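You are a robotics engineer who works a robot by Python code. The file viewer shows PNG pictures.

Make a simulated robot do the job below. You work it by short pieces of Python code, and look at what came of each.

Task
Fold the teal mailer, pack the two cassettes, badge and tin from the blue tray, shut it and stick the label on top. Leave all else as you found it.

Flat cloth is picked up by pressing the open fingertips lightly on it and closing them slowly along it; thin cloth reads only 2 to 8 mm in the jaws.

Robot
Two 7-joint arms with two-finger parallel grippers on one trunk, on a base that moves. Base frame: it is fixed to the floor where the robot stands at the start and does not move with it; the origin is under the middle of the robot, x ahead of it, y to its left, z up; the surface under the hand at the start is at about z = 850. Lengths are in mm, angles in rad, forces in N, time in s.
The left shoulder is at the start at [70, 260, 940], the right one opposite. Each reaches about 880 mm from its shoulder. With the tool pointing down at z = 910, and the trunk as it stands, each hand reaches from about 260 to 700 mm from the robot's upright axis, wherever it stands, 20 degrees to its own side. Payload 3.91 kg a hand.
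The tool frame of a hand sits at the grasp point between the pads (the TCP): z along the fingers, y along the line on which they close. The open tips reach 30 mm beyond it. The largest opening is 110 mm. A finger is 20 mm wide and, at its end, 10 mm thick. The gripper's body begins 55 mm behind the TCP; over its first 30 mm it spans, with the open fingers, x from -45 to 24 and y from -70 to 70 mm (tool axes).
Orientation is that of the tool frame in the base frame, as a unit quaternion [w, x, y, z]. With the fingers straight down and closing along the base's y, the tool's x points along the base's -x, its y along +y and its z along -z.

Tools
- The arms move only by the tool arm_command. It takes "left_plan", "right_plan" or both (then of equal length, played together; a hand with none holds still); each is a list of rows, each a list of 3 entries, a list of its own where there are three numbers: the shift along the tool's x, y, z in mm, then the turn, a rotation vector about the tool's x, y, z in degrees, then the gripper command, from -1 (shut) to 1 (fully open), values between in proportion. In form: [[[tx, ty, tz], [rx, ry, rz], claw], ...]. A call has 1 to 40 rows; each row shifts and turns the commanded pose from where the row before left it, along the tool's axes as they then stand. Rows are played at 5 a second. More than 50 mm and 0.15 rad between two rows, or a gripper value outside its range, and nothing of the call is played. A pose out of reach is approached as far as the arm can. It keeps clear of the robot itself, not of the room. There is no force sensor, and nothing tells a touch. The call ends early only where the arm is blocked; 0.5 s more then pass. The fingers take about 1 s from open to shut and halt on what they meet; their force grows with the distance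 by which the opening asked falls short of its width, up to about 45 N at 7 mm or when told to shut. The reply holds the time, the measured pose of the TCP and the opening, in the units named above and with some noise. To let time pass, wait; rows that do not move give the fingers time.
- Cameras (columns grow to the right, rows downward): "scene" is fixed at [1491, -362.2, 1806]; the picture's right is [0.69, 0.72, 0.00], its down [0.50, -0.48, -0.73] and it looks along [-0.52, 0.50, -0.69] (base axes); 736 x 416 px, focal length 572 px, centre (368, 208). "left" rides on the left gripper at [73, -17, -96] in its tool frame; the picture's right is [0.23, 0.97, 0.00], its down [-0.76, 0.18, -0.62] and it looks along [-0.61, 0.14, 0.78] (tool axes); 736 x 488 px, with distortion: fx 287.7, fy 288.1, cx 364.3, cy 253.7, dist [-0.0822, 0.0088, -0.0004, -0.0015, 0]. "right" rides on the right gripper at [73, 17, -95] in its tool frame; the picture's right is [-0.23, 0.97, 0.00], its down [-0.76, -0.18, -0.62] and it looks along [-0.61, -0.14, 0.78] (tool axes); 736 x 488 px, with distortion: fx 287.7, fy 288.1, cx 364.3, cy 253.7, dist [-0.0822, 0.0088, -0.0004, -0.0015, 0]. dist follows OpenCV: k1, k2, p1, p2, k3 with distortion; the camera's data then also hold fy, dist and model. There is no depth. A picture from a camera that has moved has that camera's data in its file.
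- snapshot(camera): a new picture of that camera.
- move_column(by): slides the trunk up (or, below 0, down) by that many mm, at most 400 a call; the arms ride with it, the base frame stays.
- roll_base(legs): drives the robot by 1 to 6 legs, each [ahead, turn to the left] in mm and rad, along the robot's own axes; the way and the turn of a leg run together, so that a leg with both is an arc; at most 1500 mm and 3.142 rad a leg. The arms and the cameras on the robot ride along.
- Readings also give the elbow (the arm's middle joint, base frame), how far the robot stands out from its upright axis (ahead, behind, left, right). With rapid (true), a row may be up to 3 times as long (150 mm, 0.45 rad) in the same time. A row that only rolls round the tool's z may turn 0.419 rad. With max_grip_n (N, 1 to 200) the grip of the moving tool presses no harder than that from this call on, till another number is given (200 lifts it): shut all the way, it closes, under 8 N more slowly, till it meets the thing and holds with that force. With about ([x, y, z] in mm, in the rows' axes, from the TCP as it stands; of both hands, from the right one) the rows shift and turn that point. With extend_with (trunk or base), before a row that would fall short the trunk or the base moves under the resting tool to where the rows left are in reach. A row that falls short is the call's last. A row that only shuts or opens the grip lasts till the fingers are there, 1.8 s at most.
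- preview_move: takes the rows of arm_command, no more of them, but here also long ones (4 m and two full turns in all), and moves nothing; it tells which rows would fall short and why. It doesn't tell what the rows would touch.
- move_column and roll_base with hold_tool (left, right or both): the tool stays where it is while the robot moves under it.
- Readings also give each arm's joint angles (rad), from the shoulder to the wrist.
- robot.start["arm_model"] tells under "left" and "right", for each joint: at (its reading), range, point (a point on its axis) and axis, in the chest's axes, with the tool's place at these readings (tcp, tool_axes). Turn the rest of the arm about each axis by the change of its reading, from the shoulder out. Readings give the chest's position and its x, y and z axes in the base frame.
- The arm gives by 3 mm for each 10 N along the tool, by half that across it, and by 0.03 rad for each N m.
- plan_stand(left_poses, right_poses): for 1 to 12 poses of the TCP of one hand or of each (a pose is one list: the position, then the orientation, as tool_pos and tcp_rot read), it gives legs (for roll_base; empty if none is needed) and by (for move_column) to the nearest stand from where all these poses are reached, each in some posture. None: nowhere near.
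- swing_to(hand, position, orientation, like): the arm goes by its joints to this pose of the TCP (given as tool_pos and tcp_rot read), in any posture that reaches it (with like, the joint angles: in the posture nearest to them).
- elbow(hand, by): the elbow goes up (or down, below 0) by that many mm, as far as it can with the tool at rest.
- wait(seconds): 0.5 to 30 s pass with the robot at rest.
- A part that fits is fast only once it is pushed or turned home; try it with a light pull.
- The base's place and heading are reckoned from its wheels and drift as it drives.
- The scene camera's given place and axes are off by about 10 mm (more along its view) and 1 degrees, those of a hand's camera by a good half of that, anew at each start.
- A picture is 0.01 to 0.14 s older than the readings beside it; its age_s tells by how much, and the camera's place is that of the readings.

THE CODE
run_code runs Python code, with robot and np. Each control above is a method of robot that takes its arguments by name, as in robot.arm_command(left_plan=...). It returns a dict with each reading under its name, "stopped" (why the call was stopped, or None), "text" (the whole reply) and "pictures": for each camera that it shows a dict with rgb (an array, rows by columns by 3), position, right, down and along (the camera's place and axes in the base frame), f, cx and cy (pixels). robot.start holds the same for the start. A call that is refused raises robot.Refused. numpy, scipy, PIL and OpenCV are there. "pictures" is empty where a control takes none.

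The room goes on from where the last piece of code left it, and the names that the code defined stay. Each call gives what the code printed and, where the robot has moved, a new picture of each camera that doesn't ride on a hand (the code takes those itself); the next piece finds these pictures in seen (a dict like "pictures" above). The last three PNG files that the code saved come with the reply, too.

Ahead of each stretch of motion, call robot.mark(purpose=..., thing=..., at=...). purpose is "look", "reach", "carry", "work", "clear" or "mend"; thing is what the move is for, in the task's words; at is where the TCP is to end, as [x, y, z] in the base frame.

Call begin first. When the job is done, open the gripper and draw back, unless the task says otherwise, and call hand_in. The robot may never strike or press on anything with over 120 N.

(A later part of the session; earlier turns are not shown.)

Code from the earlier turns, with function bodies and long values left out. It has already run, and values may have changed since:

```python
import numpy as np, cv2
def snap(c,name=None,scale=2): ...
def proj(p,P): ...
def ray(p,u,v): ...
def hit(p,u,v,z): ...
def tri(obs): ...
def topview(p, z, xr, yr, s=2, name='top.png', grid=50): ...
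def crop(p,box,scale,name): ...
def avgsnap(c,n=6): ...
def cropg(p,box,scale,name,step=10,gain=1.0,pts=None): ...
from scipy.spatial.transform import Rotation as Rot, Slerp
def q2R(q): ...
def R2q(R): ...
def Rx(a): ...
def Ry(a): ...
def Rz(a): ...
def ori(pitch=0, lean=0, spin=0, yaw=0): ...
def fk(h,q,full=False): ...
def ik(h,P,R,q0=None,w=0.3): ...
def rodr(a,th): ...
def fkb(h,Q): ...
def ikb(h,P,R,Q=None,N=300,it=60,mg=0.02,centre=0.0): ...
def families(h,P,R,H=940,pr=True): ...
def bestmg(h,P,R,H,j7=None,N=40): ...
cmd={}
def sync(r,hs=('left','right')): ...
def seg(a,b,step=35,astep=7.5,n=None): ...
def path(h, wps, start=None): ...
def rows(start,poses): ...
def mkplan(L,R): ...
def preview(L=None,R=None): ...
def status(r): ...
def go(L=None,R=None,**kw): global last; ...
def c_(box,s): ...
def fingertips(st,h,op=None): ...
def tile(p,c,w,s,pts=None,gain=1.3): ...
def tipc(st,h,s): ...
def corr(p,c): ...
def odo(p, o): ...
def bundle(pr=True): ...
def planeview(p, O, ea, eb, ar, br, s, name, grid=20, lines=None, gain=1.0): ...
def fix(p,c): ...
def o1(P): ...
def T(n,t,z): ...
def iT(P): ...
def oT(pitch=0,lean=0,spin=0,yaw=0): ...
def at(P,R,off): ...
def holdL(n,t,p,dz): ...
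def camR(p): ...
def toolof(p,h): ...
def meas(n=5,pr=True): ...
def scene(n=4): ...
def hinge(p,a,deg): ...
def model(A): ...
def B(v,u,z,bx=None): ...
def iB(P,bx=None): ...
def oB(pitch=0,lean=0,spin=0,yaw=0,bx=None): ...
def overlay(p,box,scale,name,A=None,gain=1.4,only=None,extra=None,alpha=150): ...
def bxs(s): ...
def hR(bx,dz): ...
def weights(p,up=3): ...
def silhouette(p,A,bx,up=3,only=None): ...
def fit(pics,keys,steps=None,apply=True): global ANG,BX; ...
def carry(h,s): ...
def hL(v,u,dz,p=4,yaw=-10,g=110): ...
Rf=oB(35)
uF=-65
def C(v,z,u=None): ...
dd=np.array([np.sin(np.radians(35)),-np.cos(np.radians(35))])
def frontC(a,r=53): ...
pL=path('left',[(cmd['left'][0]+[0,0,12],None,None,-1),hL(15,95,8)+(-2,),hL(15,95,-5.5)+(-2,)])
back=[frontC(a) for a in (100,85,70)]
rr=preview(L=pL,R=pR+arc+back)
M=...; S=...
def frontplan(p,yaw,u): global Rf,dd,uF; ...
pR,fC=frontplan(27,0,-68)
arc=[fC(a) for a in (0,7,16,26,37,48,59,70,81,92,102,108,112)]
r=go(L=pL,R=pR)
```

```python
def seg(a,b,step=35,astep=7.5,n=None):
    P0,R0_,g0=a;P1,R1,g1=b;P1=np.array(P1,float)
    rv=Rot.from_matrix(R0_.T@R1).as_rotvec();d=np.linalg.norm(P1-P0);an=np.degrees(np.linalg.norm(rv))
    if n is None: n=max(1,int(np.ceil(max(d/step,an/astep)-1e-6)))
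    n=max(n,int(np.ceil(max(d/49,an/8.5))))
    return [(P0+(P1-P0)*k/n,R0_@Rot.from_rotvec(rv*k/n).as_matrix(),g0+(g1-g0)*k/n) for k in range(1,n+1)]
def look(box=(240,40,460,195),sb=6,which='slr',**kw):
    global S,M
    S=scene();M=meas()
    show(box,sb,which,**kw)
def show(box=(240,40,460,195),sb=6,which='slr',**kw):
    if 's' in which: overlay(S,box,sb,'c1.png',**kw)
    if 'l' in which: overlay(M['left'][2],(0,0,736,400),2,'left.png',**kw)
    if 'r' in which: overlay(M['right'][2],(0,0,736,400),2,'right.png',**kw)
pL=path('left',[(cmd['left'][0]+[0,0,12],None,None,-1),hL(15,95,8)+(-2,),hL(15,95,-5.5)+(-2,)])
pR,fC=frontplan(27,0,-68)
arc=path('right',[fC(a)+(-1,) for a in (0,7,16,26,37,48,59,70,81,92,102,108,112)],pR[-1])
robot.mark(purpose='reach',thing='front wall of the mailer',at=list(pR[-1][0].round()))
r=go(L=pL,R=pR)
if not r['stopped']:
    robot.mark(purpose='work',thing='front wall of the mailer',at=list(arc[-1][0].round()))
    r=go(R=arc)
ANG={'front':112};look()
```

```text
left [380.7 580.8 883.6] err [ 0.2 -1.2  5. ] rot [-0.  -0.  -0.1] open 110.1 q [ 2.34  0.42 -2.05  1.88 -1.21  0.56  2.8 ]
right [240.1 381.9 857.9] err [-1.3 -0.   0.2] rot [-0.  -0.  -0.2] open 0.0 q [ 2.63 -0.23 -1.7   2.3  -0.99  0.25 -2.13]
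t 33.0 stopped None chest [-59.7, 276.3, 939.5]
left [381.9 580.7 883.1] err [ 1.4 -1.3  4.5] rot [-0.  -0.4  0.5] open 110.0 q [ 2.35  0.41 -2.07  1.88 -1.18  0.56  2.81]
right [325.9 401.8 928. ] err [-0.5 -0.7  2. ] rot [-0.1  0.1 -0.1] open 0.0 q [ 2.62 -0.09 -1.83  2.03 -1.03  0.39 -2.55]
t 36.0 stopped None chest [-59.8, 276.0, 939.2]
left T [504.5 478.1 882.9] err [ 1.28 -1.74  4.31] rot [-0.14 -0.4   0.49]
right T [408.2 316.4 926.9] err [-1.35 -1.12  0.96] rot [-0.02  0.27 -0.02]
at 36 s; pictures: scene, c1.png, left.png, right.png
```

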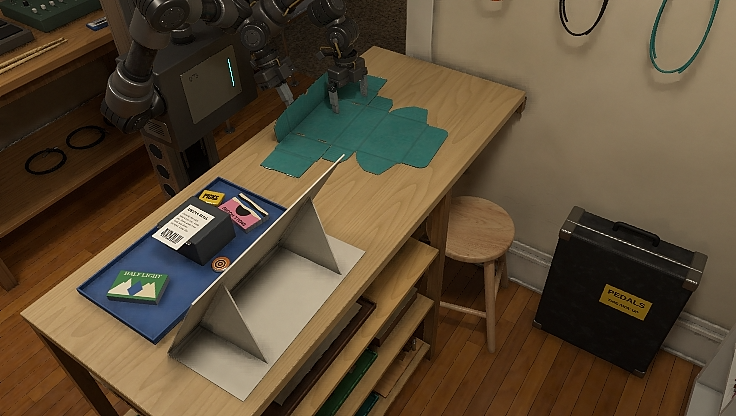

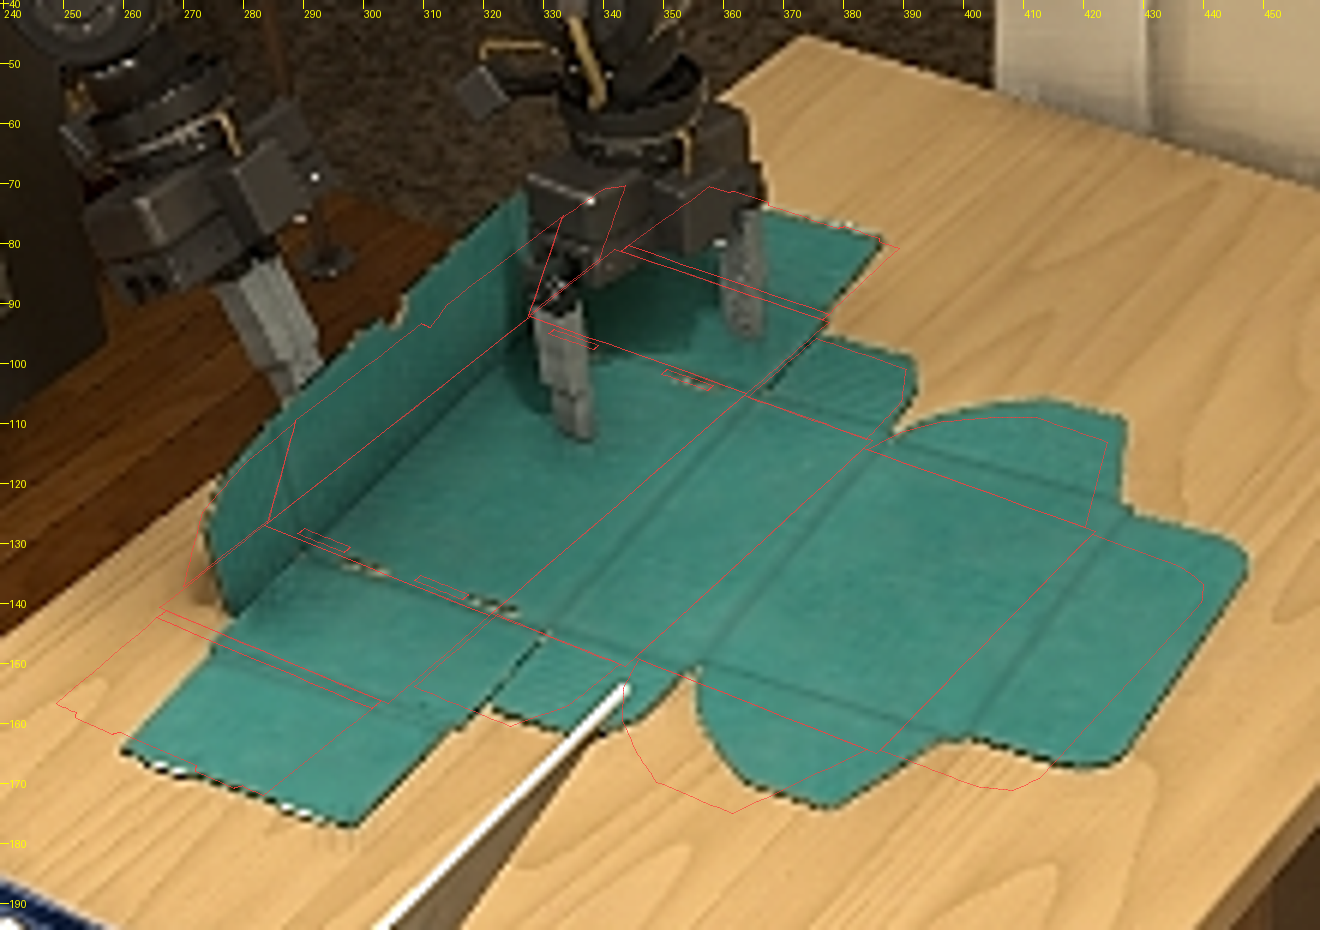

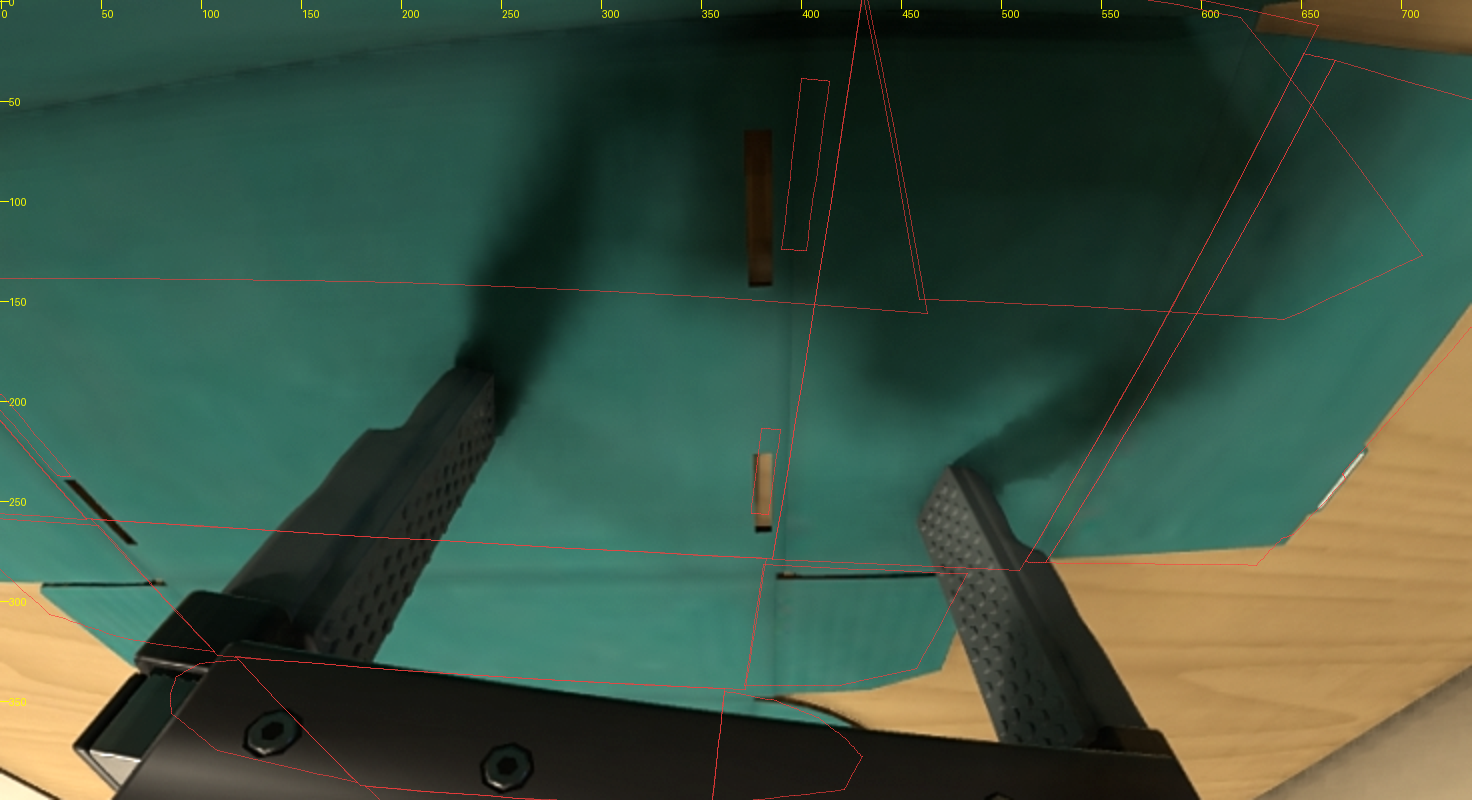

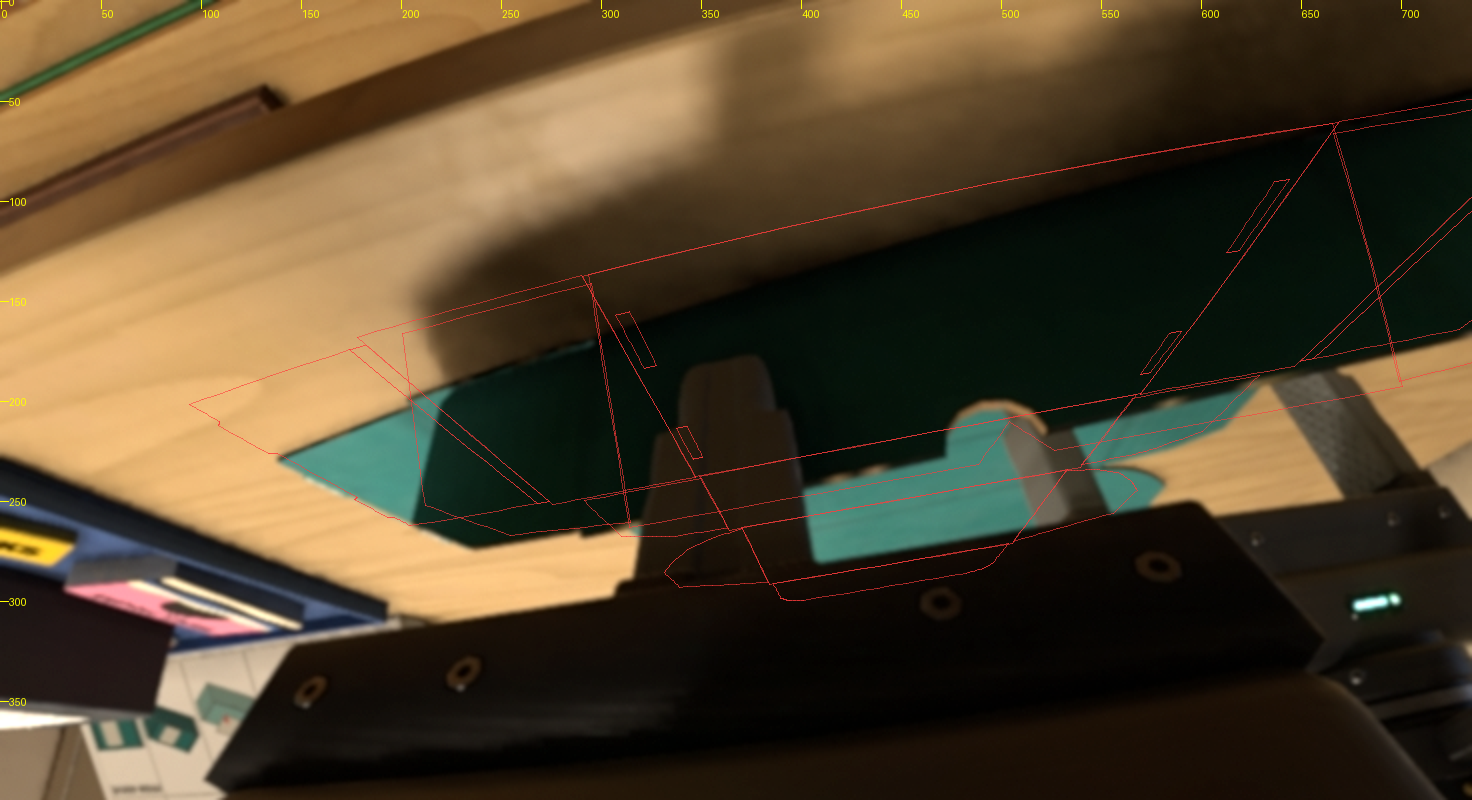

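```python
BX=dict(n=497,t=384,yaw=7);ANG={'front':85}
fit([S],['n','t','yaw','front'])
print('right tip corner in box',iB(M['right'][0]+M['right'][1]@[-10,0,30]).round(1))
for s in(-1,1): print('left tips',iB(M['left'][0]+M['left'][1]@[0,s*60,30]).round(1))
show()
```

```text
{'n': np.float64(498.2), 't': np.float64(384.0), 'yaw': np.float64(6.8), 'front': np.float64(84.4)}
right tip corner in box [-75.1 -59.   51.1]
left tips [ 3.1 34.3 -0.4]
left tips [ 35.9 149.8  -0.6]
at 36 s; pictures: c1.png, left.png, right.png
```

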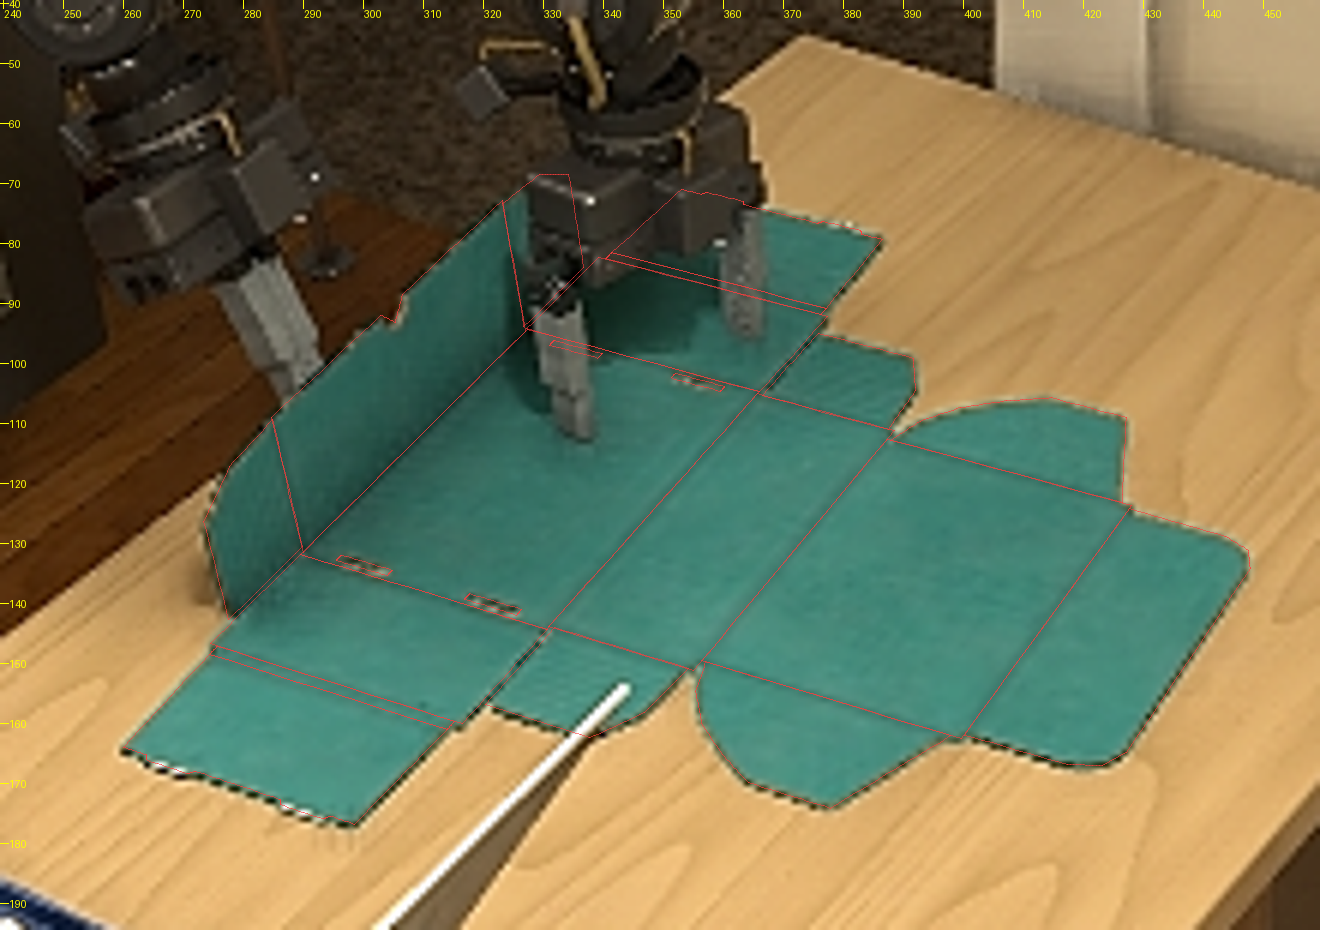

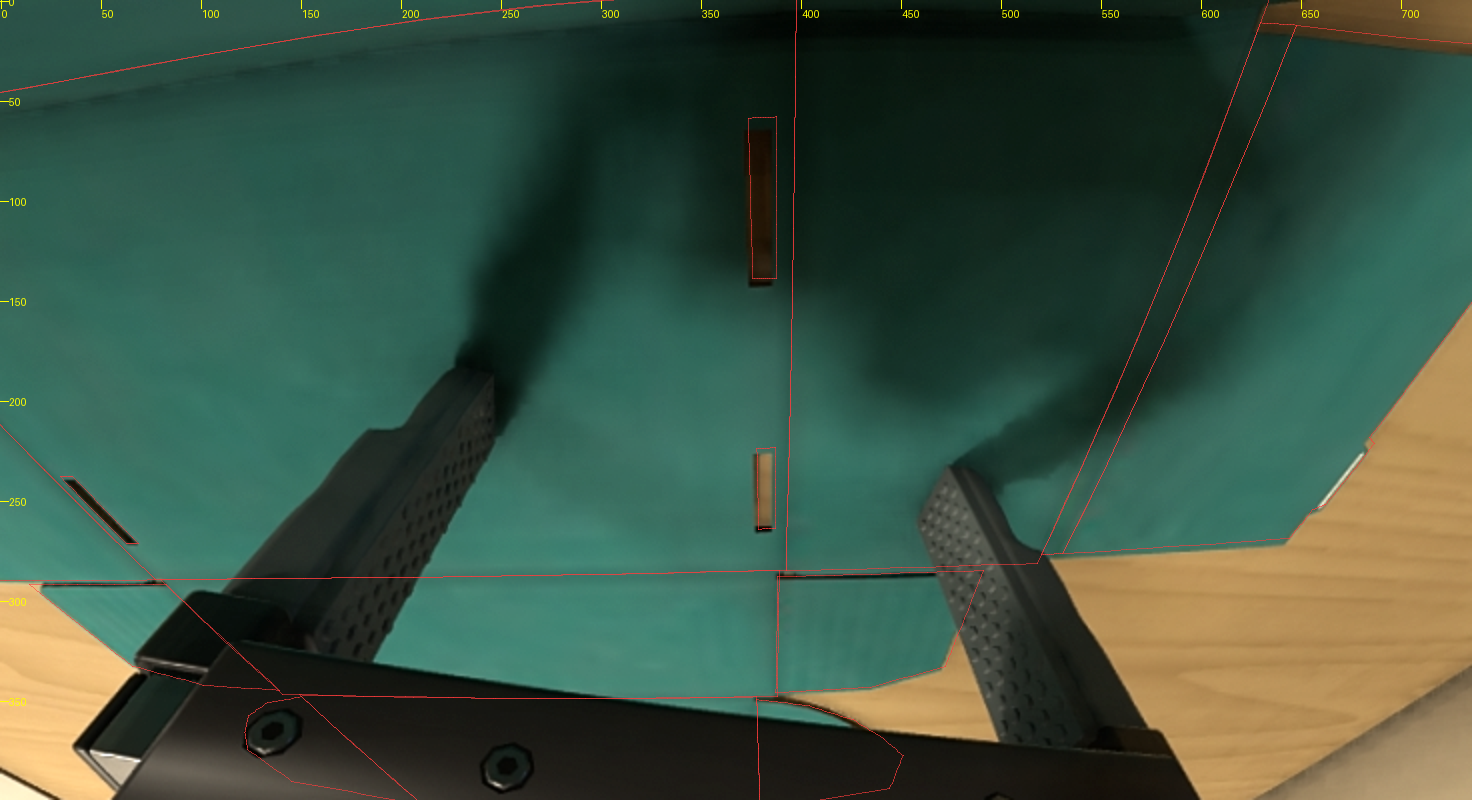

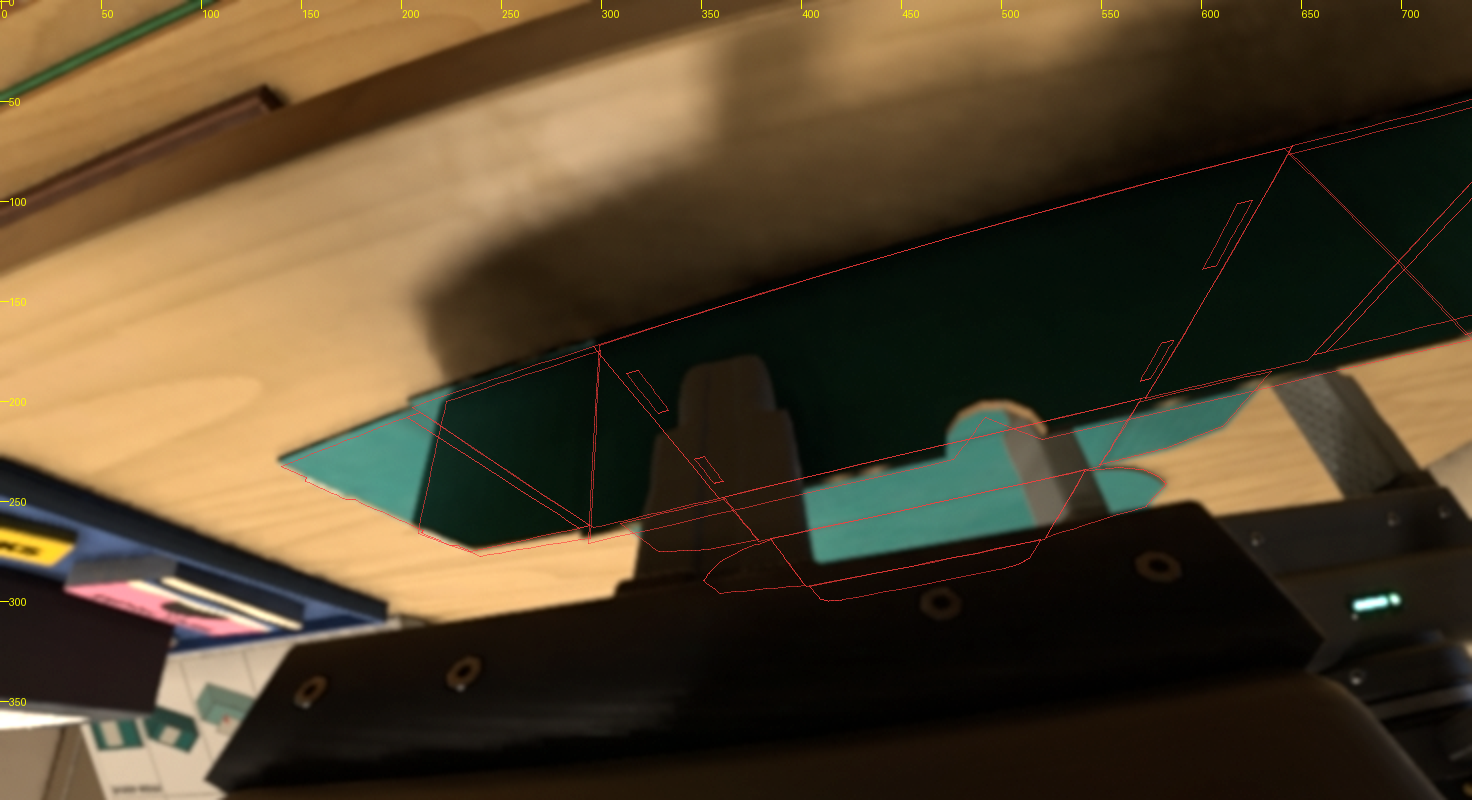

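```python
def fC2(a,u,r=53,p=27):
    t=np.radians(a);e=np.array([-np.cos(t),np.sin(t)]);o=np.array([-np.sin(t),-np.cos(t)]);H=np.array([-66.7,0])
    v,z=H+r*e+3*o;R=oB(p,0,0,-6);return (at(B(v,u,z),R,[-10,0,30]),R,0,-1)
robot.mark(purpose='work',thing='front wall of the mailer',at=list(fC2(116,-50)[0].round()))
pL=path('left',[(cmd['left'][0]+[0,0,-4.5],None,None,-1)])
pR=[cmd['right']]+path('right',[fC2(a,u) for a,u in ((92,-57),(101,-54),(110,-51),(116,-50))])
r=go(L=pL,R=pR)
S=scene();ANG={'front':116};fit([S],['n','t','yaw','front']);overlay(S,(240,40,460,195),6,'c2.png')
A1=ANG['front']
robot.mark(purpose='clear',thing='front wall of the mailer',at=list(fC2(68,-50)[0].round()))
r=go(R=path('right',[fC2(a,-50) for a in (100,84,68)]))
S=scene();M=meas();ANG={'front':90};fit([S],['n','t','yaw','front']);show(which='sr')
```

```text
left [381.8 580.7 882.9] err [ 1.3 -1.3  8.8] rot [ 0.1 -0.4  0.5] open 110.0 q [ 2.35  0.41 -2.06  1.88 -1.19  0.56  2.81]
right [349.4 415.5 925.4] err [ 0.  -3.8  0.8] rot [ 0.  -0.1 -0.1] open 0.0 q [ 2.59 -0.12 -1.87  1.94 -1.03  0.38 -2.63]
t 37.4 stopped None chest [-60.5, 275.7, 940.9]
{'n': np.float64(498.4), 't': np.float64(382.8), 'yaw': np.float64(6.8), 'front': np.float64(115.5)}
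left [381.8 580.7 882.9] err [ 1.3 -1.3  8.8] rot [ 0.1 -0.4  0.5] open 110.0 q [ 2.35  0.41 -2.06  1.88 -1.19  0.56  2.81]
right [308.2 400.7 923.9] err [-1.1 -2.6  0.2] rot [ 0.2 -0.1  0.1] open 0.0 q [ 2.64 -0.11 -1.8   2.07 -1.03  0.38 -2.49]
t 38.5 stopped None chest [-60.3, 276.0, 941.3]
left T [504.4 478.  882.8] err [ 1.2  -1.8   8.63] rot [-0.14 -0.49  0.48]
right T [391.7 320.3 924.4] err [-1.47 -1.83  0.71] rot [ 0.14 -0.18 -0.01]
{'n': np.float64(498.1), 't': np.float64(384.0), 'yaw': np.float64(6.8), 'front': np.float64(68.1)}
at 39 s; pictures: scene, c2.png, c1.png, right.png
```

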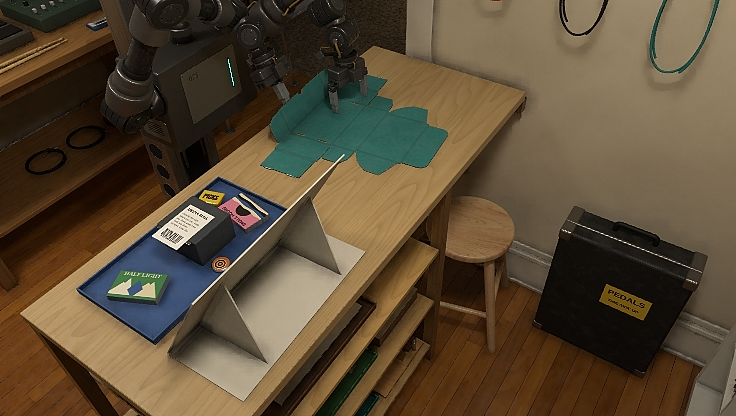

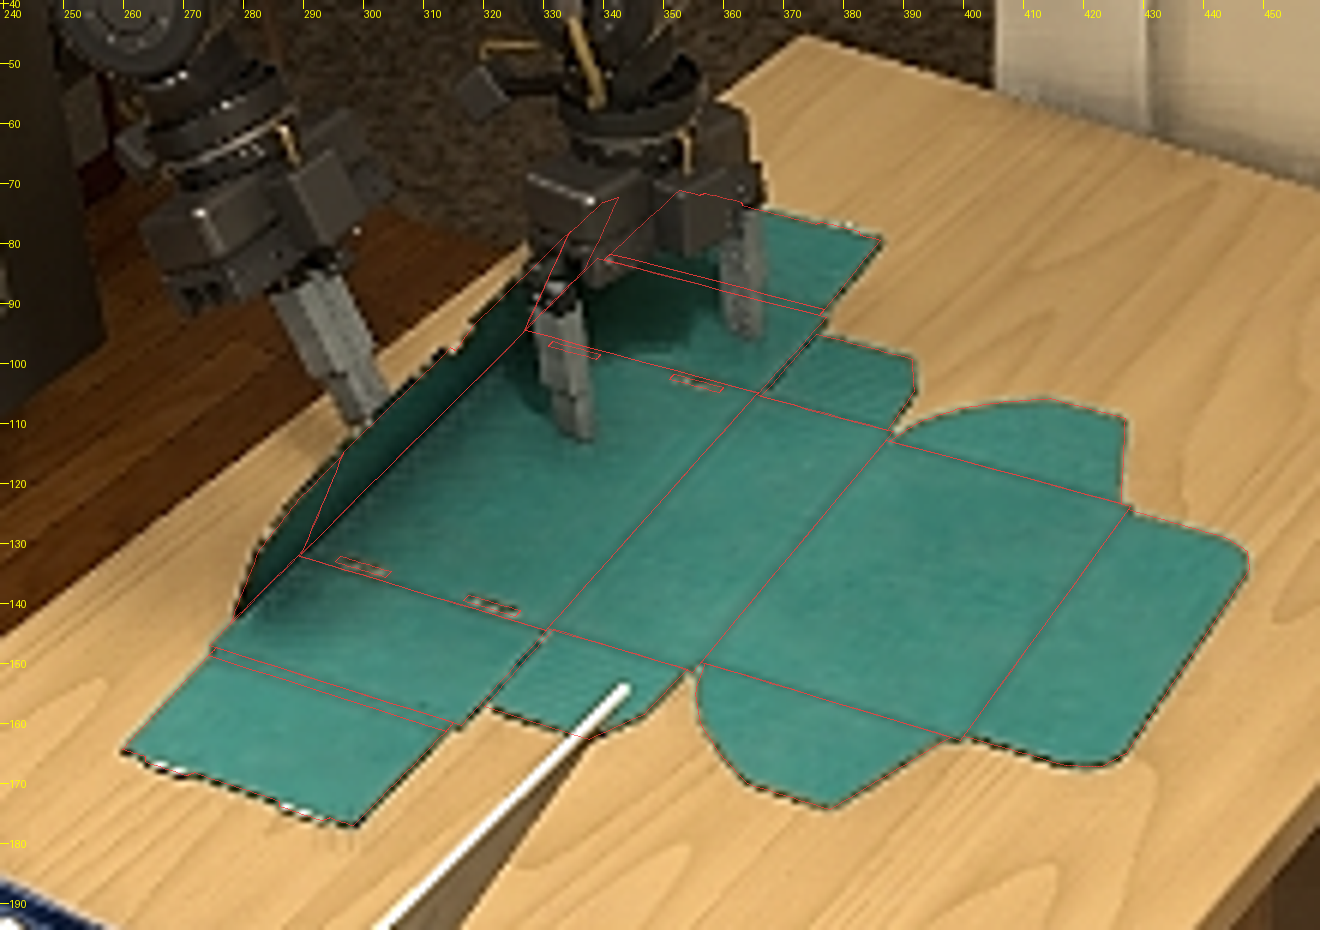

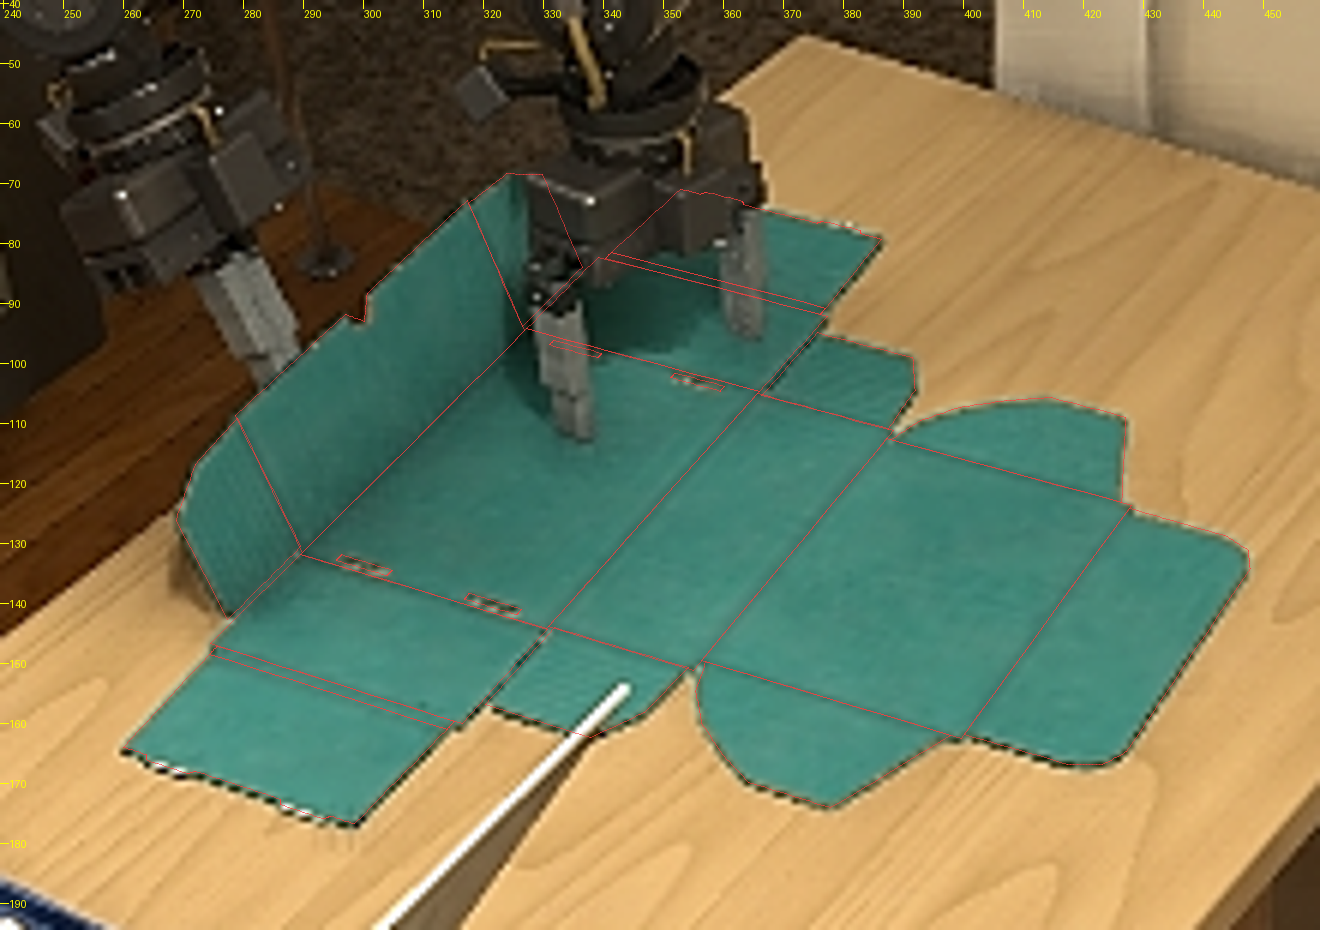

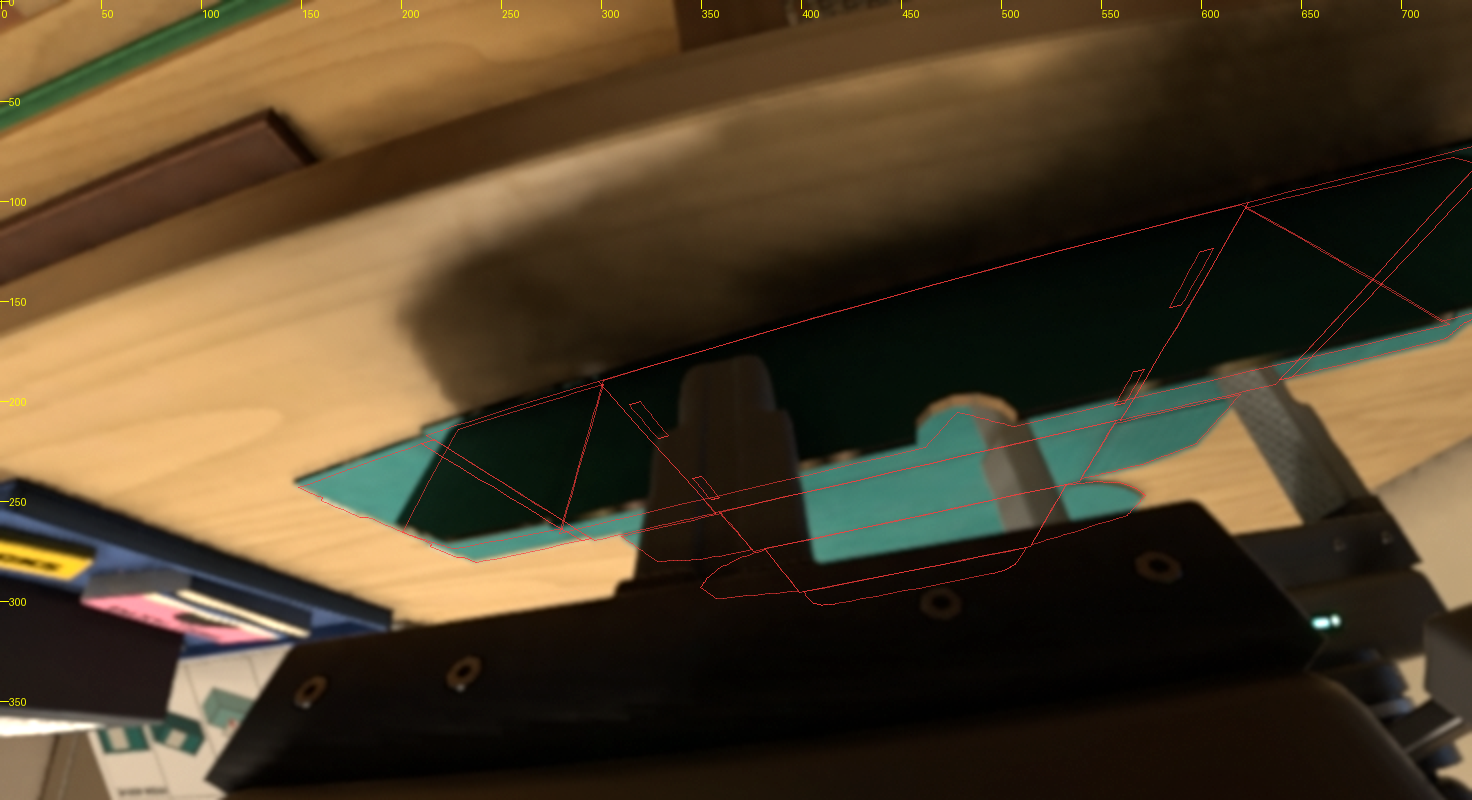

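```python
def fC3(a,u,r=53,p=27):
    t=np.radians(a);e=np.array([-np.cos(t),np.sin(t)]);o=np.array([-np.sin(t),-np.cos(t)]);H=np.array([-66.7,0]);d=np.array([np.sin(np.radians(p)),-np.cos(np.radians(p))])
    v,z=H+r*e+3*o if a>=90-p else H+73.8*e+3*o+(73.8-r)*d
    R=oB(p,0,0,-6);return (at(B(v,u,z),R,[-10,0,30]),R,0,-1)
robot.mark(purpose='clear',thing='front wall of the mailer',at=list(fC3(44,-50)[0].round()))
r=go(R=path('right',[fC3(a,-50) for a in (55,44)]))
S=scene();M=meas();ANG={'front':55};fit([S],['n','t','yaw','front']);show(which='sr')
```

```text
left [381.8 580.7 882.9] err [ 1.3 -1.3  8.8] rot [-0.  -0.2  0.4] open 110.0 q [ 2.35  0.41 -2.06  1.88 -1.19  0.56  2.81]
right [286.1 396.9 906.2] err [-0.9  0.3 -0.1] rot [ 0.2 -0.  -0. ] open 0.0 q [ 2.63 -0.14 -1.76  2.14 -1.02  0.34 -2.39]
t 40.2 stopped None chest [-60.3, 276.0, 941.3]
left T [504.4 478.  882.7] err [ 1.17 -1.82  8.6 ] rot [-0.15 -0.47  0.47]
right T [370.2 320.8 905.5] err [ 0.32  0.09 -0.75] rot [ 0.19 -0.14  0.02]
{'n': np.float64(498.1), 't': np.float64(384.0), 'yaw': np.float64(6.8), 'front': np.float64(54.8)}
at 40 s; pictures: scene, c1.png, right.png
```

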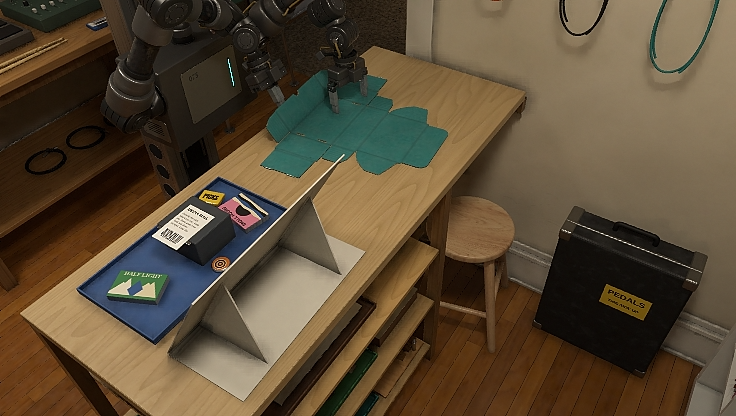

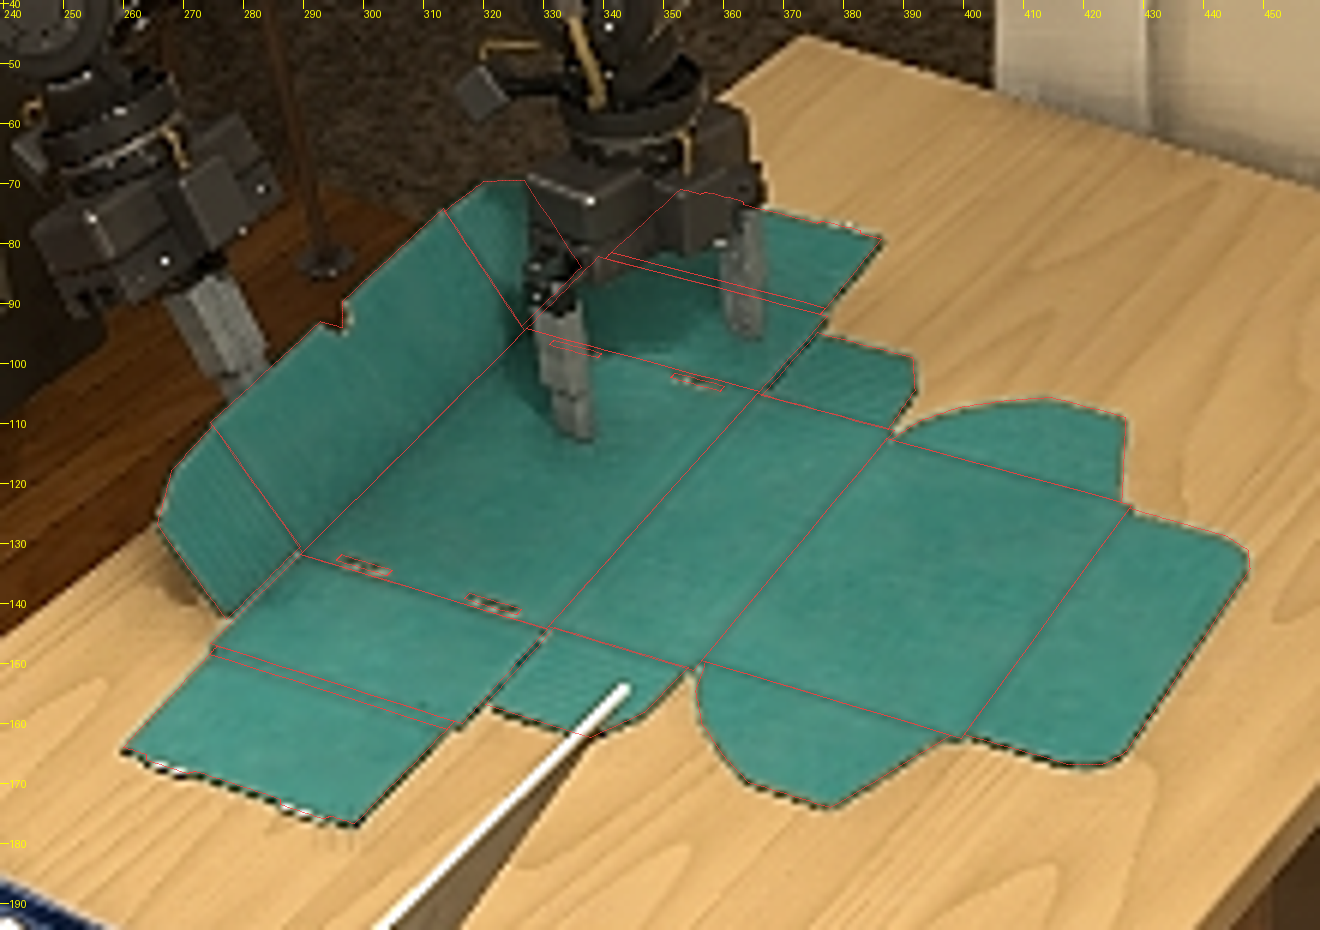

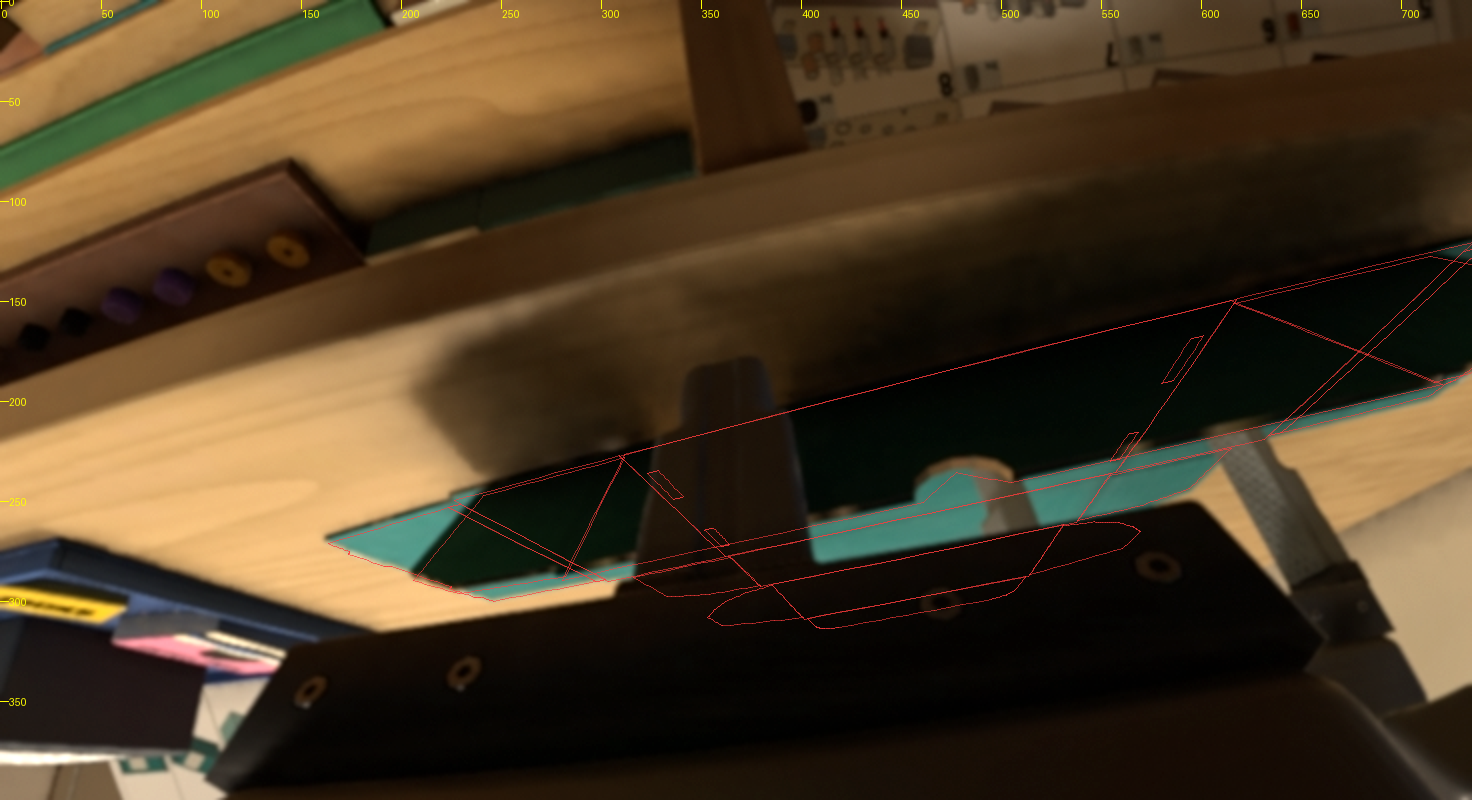

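```python
def fC4(a,u,r=53,p=27):
    t=np.radians(a);e=np.array([-np.cos(t),np.sin(t)]);o=np.array([-np.sin(t),-np.cos(t)]);H=np.array([-66.7,0]);d=np.array([np.sin(np.radians(p)),-np.cos(np.radians(p))]);m=np.array([-d[1],d[0]])
    X=H+r*e+3*o if a>=90-p else H+73.8*e+3*o+(73.8-r)*d
    X=X+o*max(0,20*(m@o))     # the trailing corner touches first
    R=oB(p,0,0,-6);return (at(B(X[0],u,X[1]),R,[-10,0,30]),R,0,-1)
pL=path('left',[(cmd['left'][0]+[0,0,16],None,None,-1),hL(33,92,7,3,-12)+(-1,),hL(33,92,-9,3,-12)+(-2,)])
arc=path('right',[fC4(a,-50,r_) for a,r_ in ((56,53),(72,53),(88,53),(104,53),(119,54),(133,56),(146,58),(156,60),(163,62),(168,62))])
arc=[cmd['right']]*(len(pL)-1)+arc
rr=preview(L=pL,R=arc)
if 'every row' in rr['text']:
    robot.mark(purpose='work',thing='front wall of the mailer',at=list(arc[-1][0].round()))
    r=go(L=pL,R=arc)
    S=scene();M=meas();ANG={'front':168};fit([S],['n','t','yaw','front']);show()
```

```text
every row is in reach
left [404.5 585.8 882. ] err [-0.7 -0.6  7. ] rot [ 0.1 -0.9  0.5] open 110.1 q [ 2.31  0.37 -2.08  1.76 -1.22  0.58  2.8 ]
right [380.7 430.6 903.5] err [-4.6 -1.8  6.9] rot [ 0.2 -0.5  0.1] open 0.0 q [ 2.52 -0.15 -1.95  1.86 -1.01  0.32 -2.69]
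t 43.3 stopped None chest [-61.6, 275.7, 940.6]
left T [527.6 479.4 883.7] err [-0.74  0.83  8.75] rot [-0.07 -0.53  0.5 ]
right T [469.9 332.5 901.1] err [-3.84 -0.62  4.48] rot [0.17 0.   0.03]
{'n': np.float64(501.9), 't': np.float64(382.2), 'yaw': np.float64(8.6), 'front': np.float64(167.4)}
at 45 s; pictures: scene, c1.png, left.png, right.png
```

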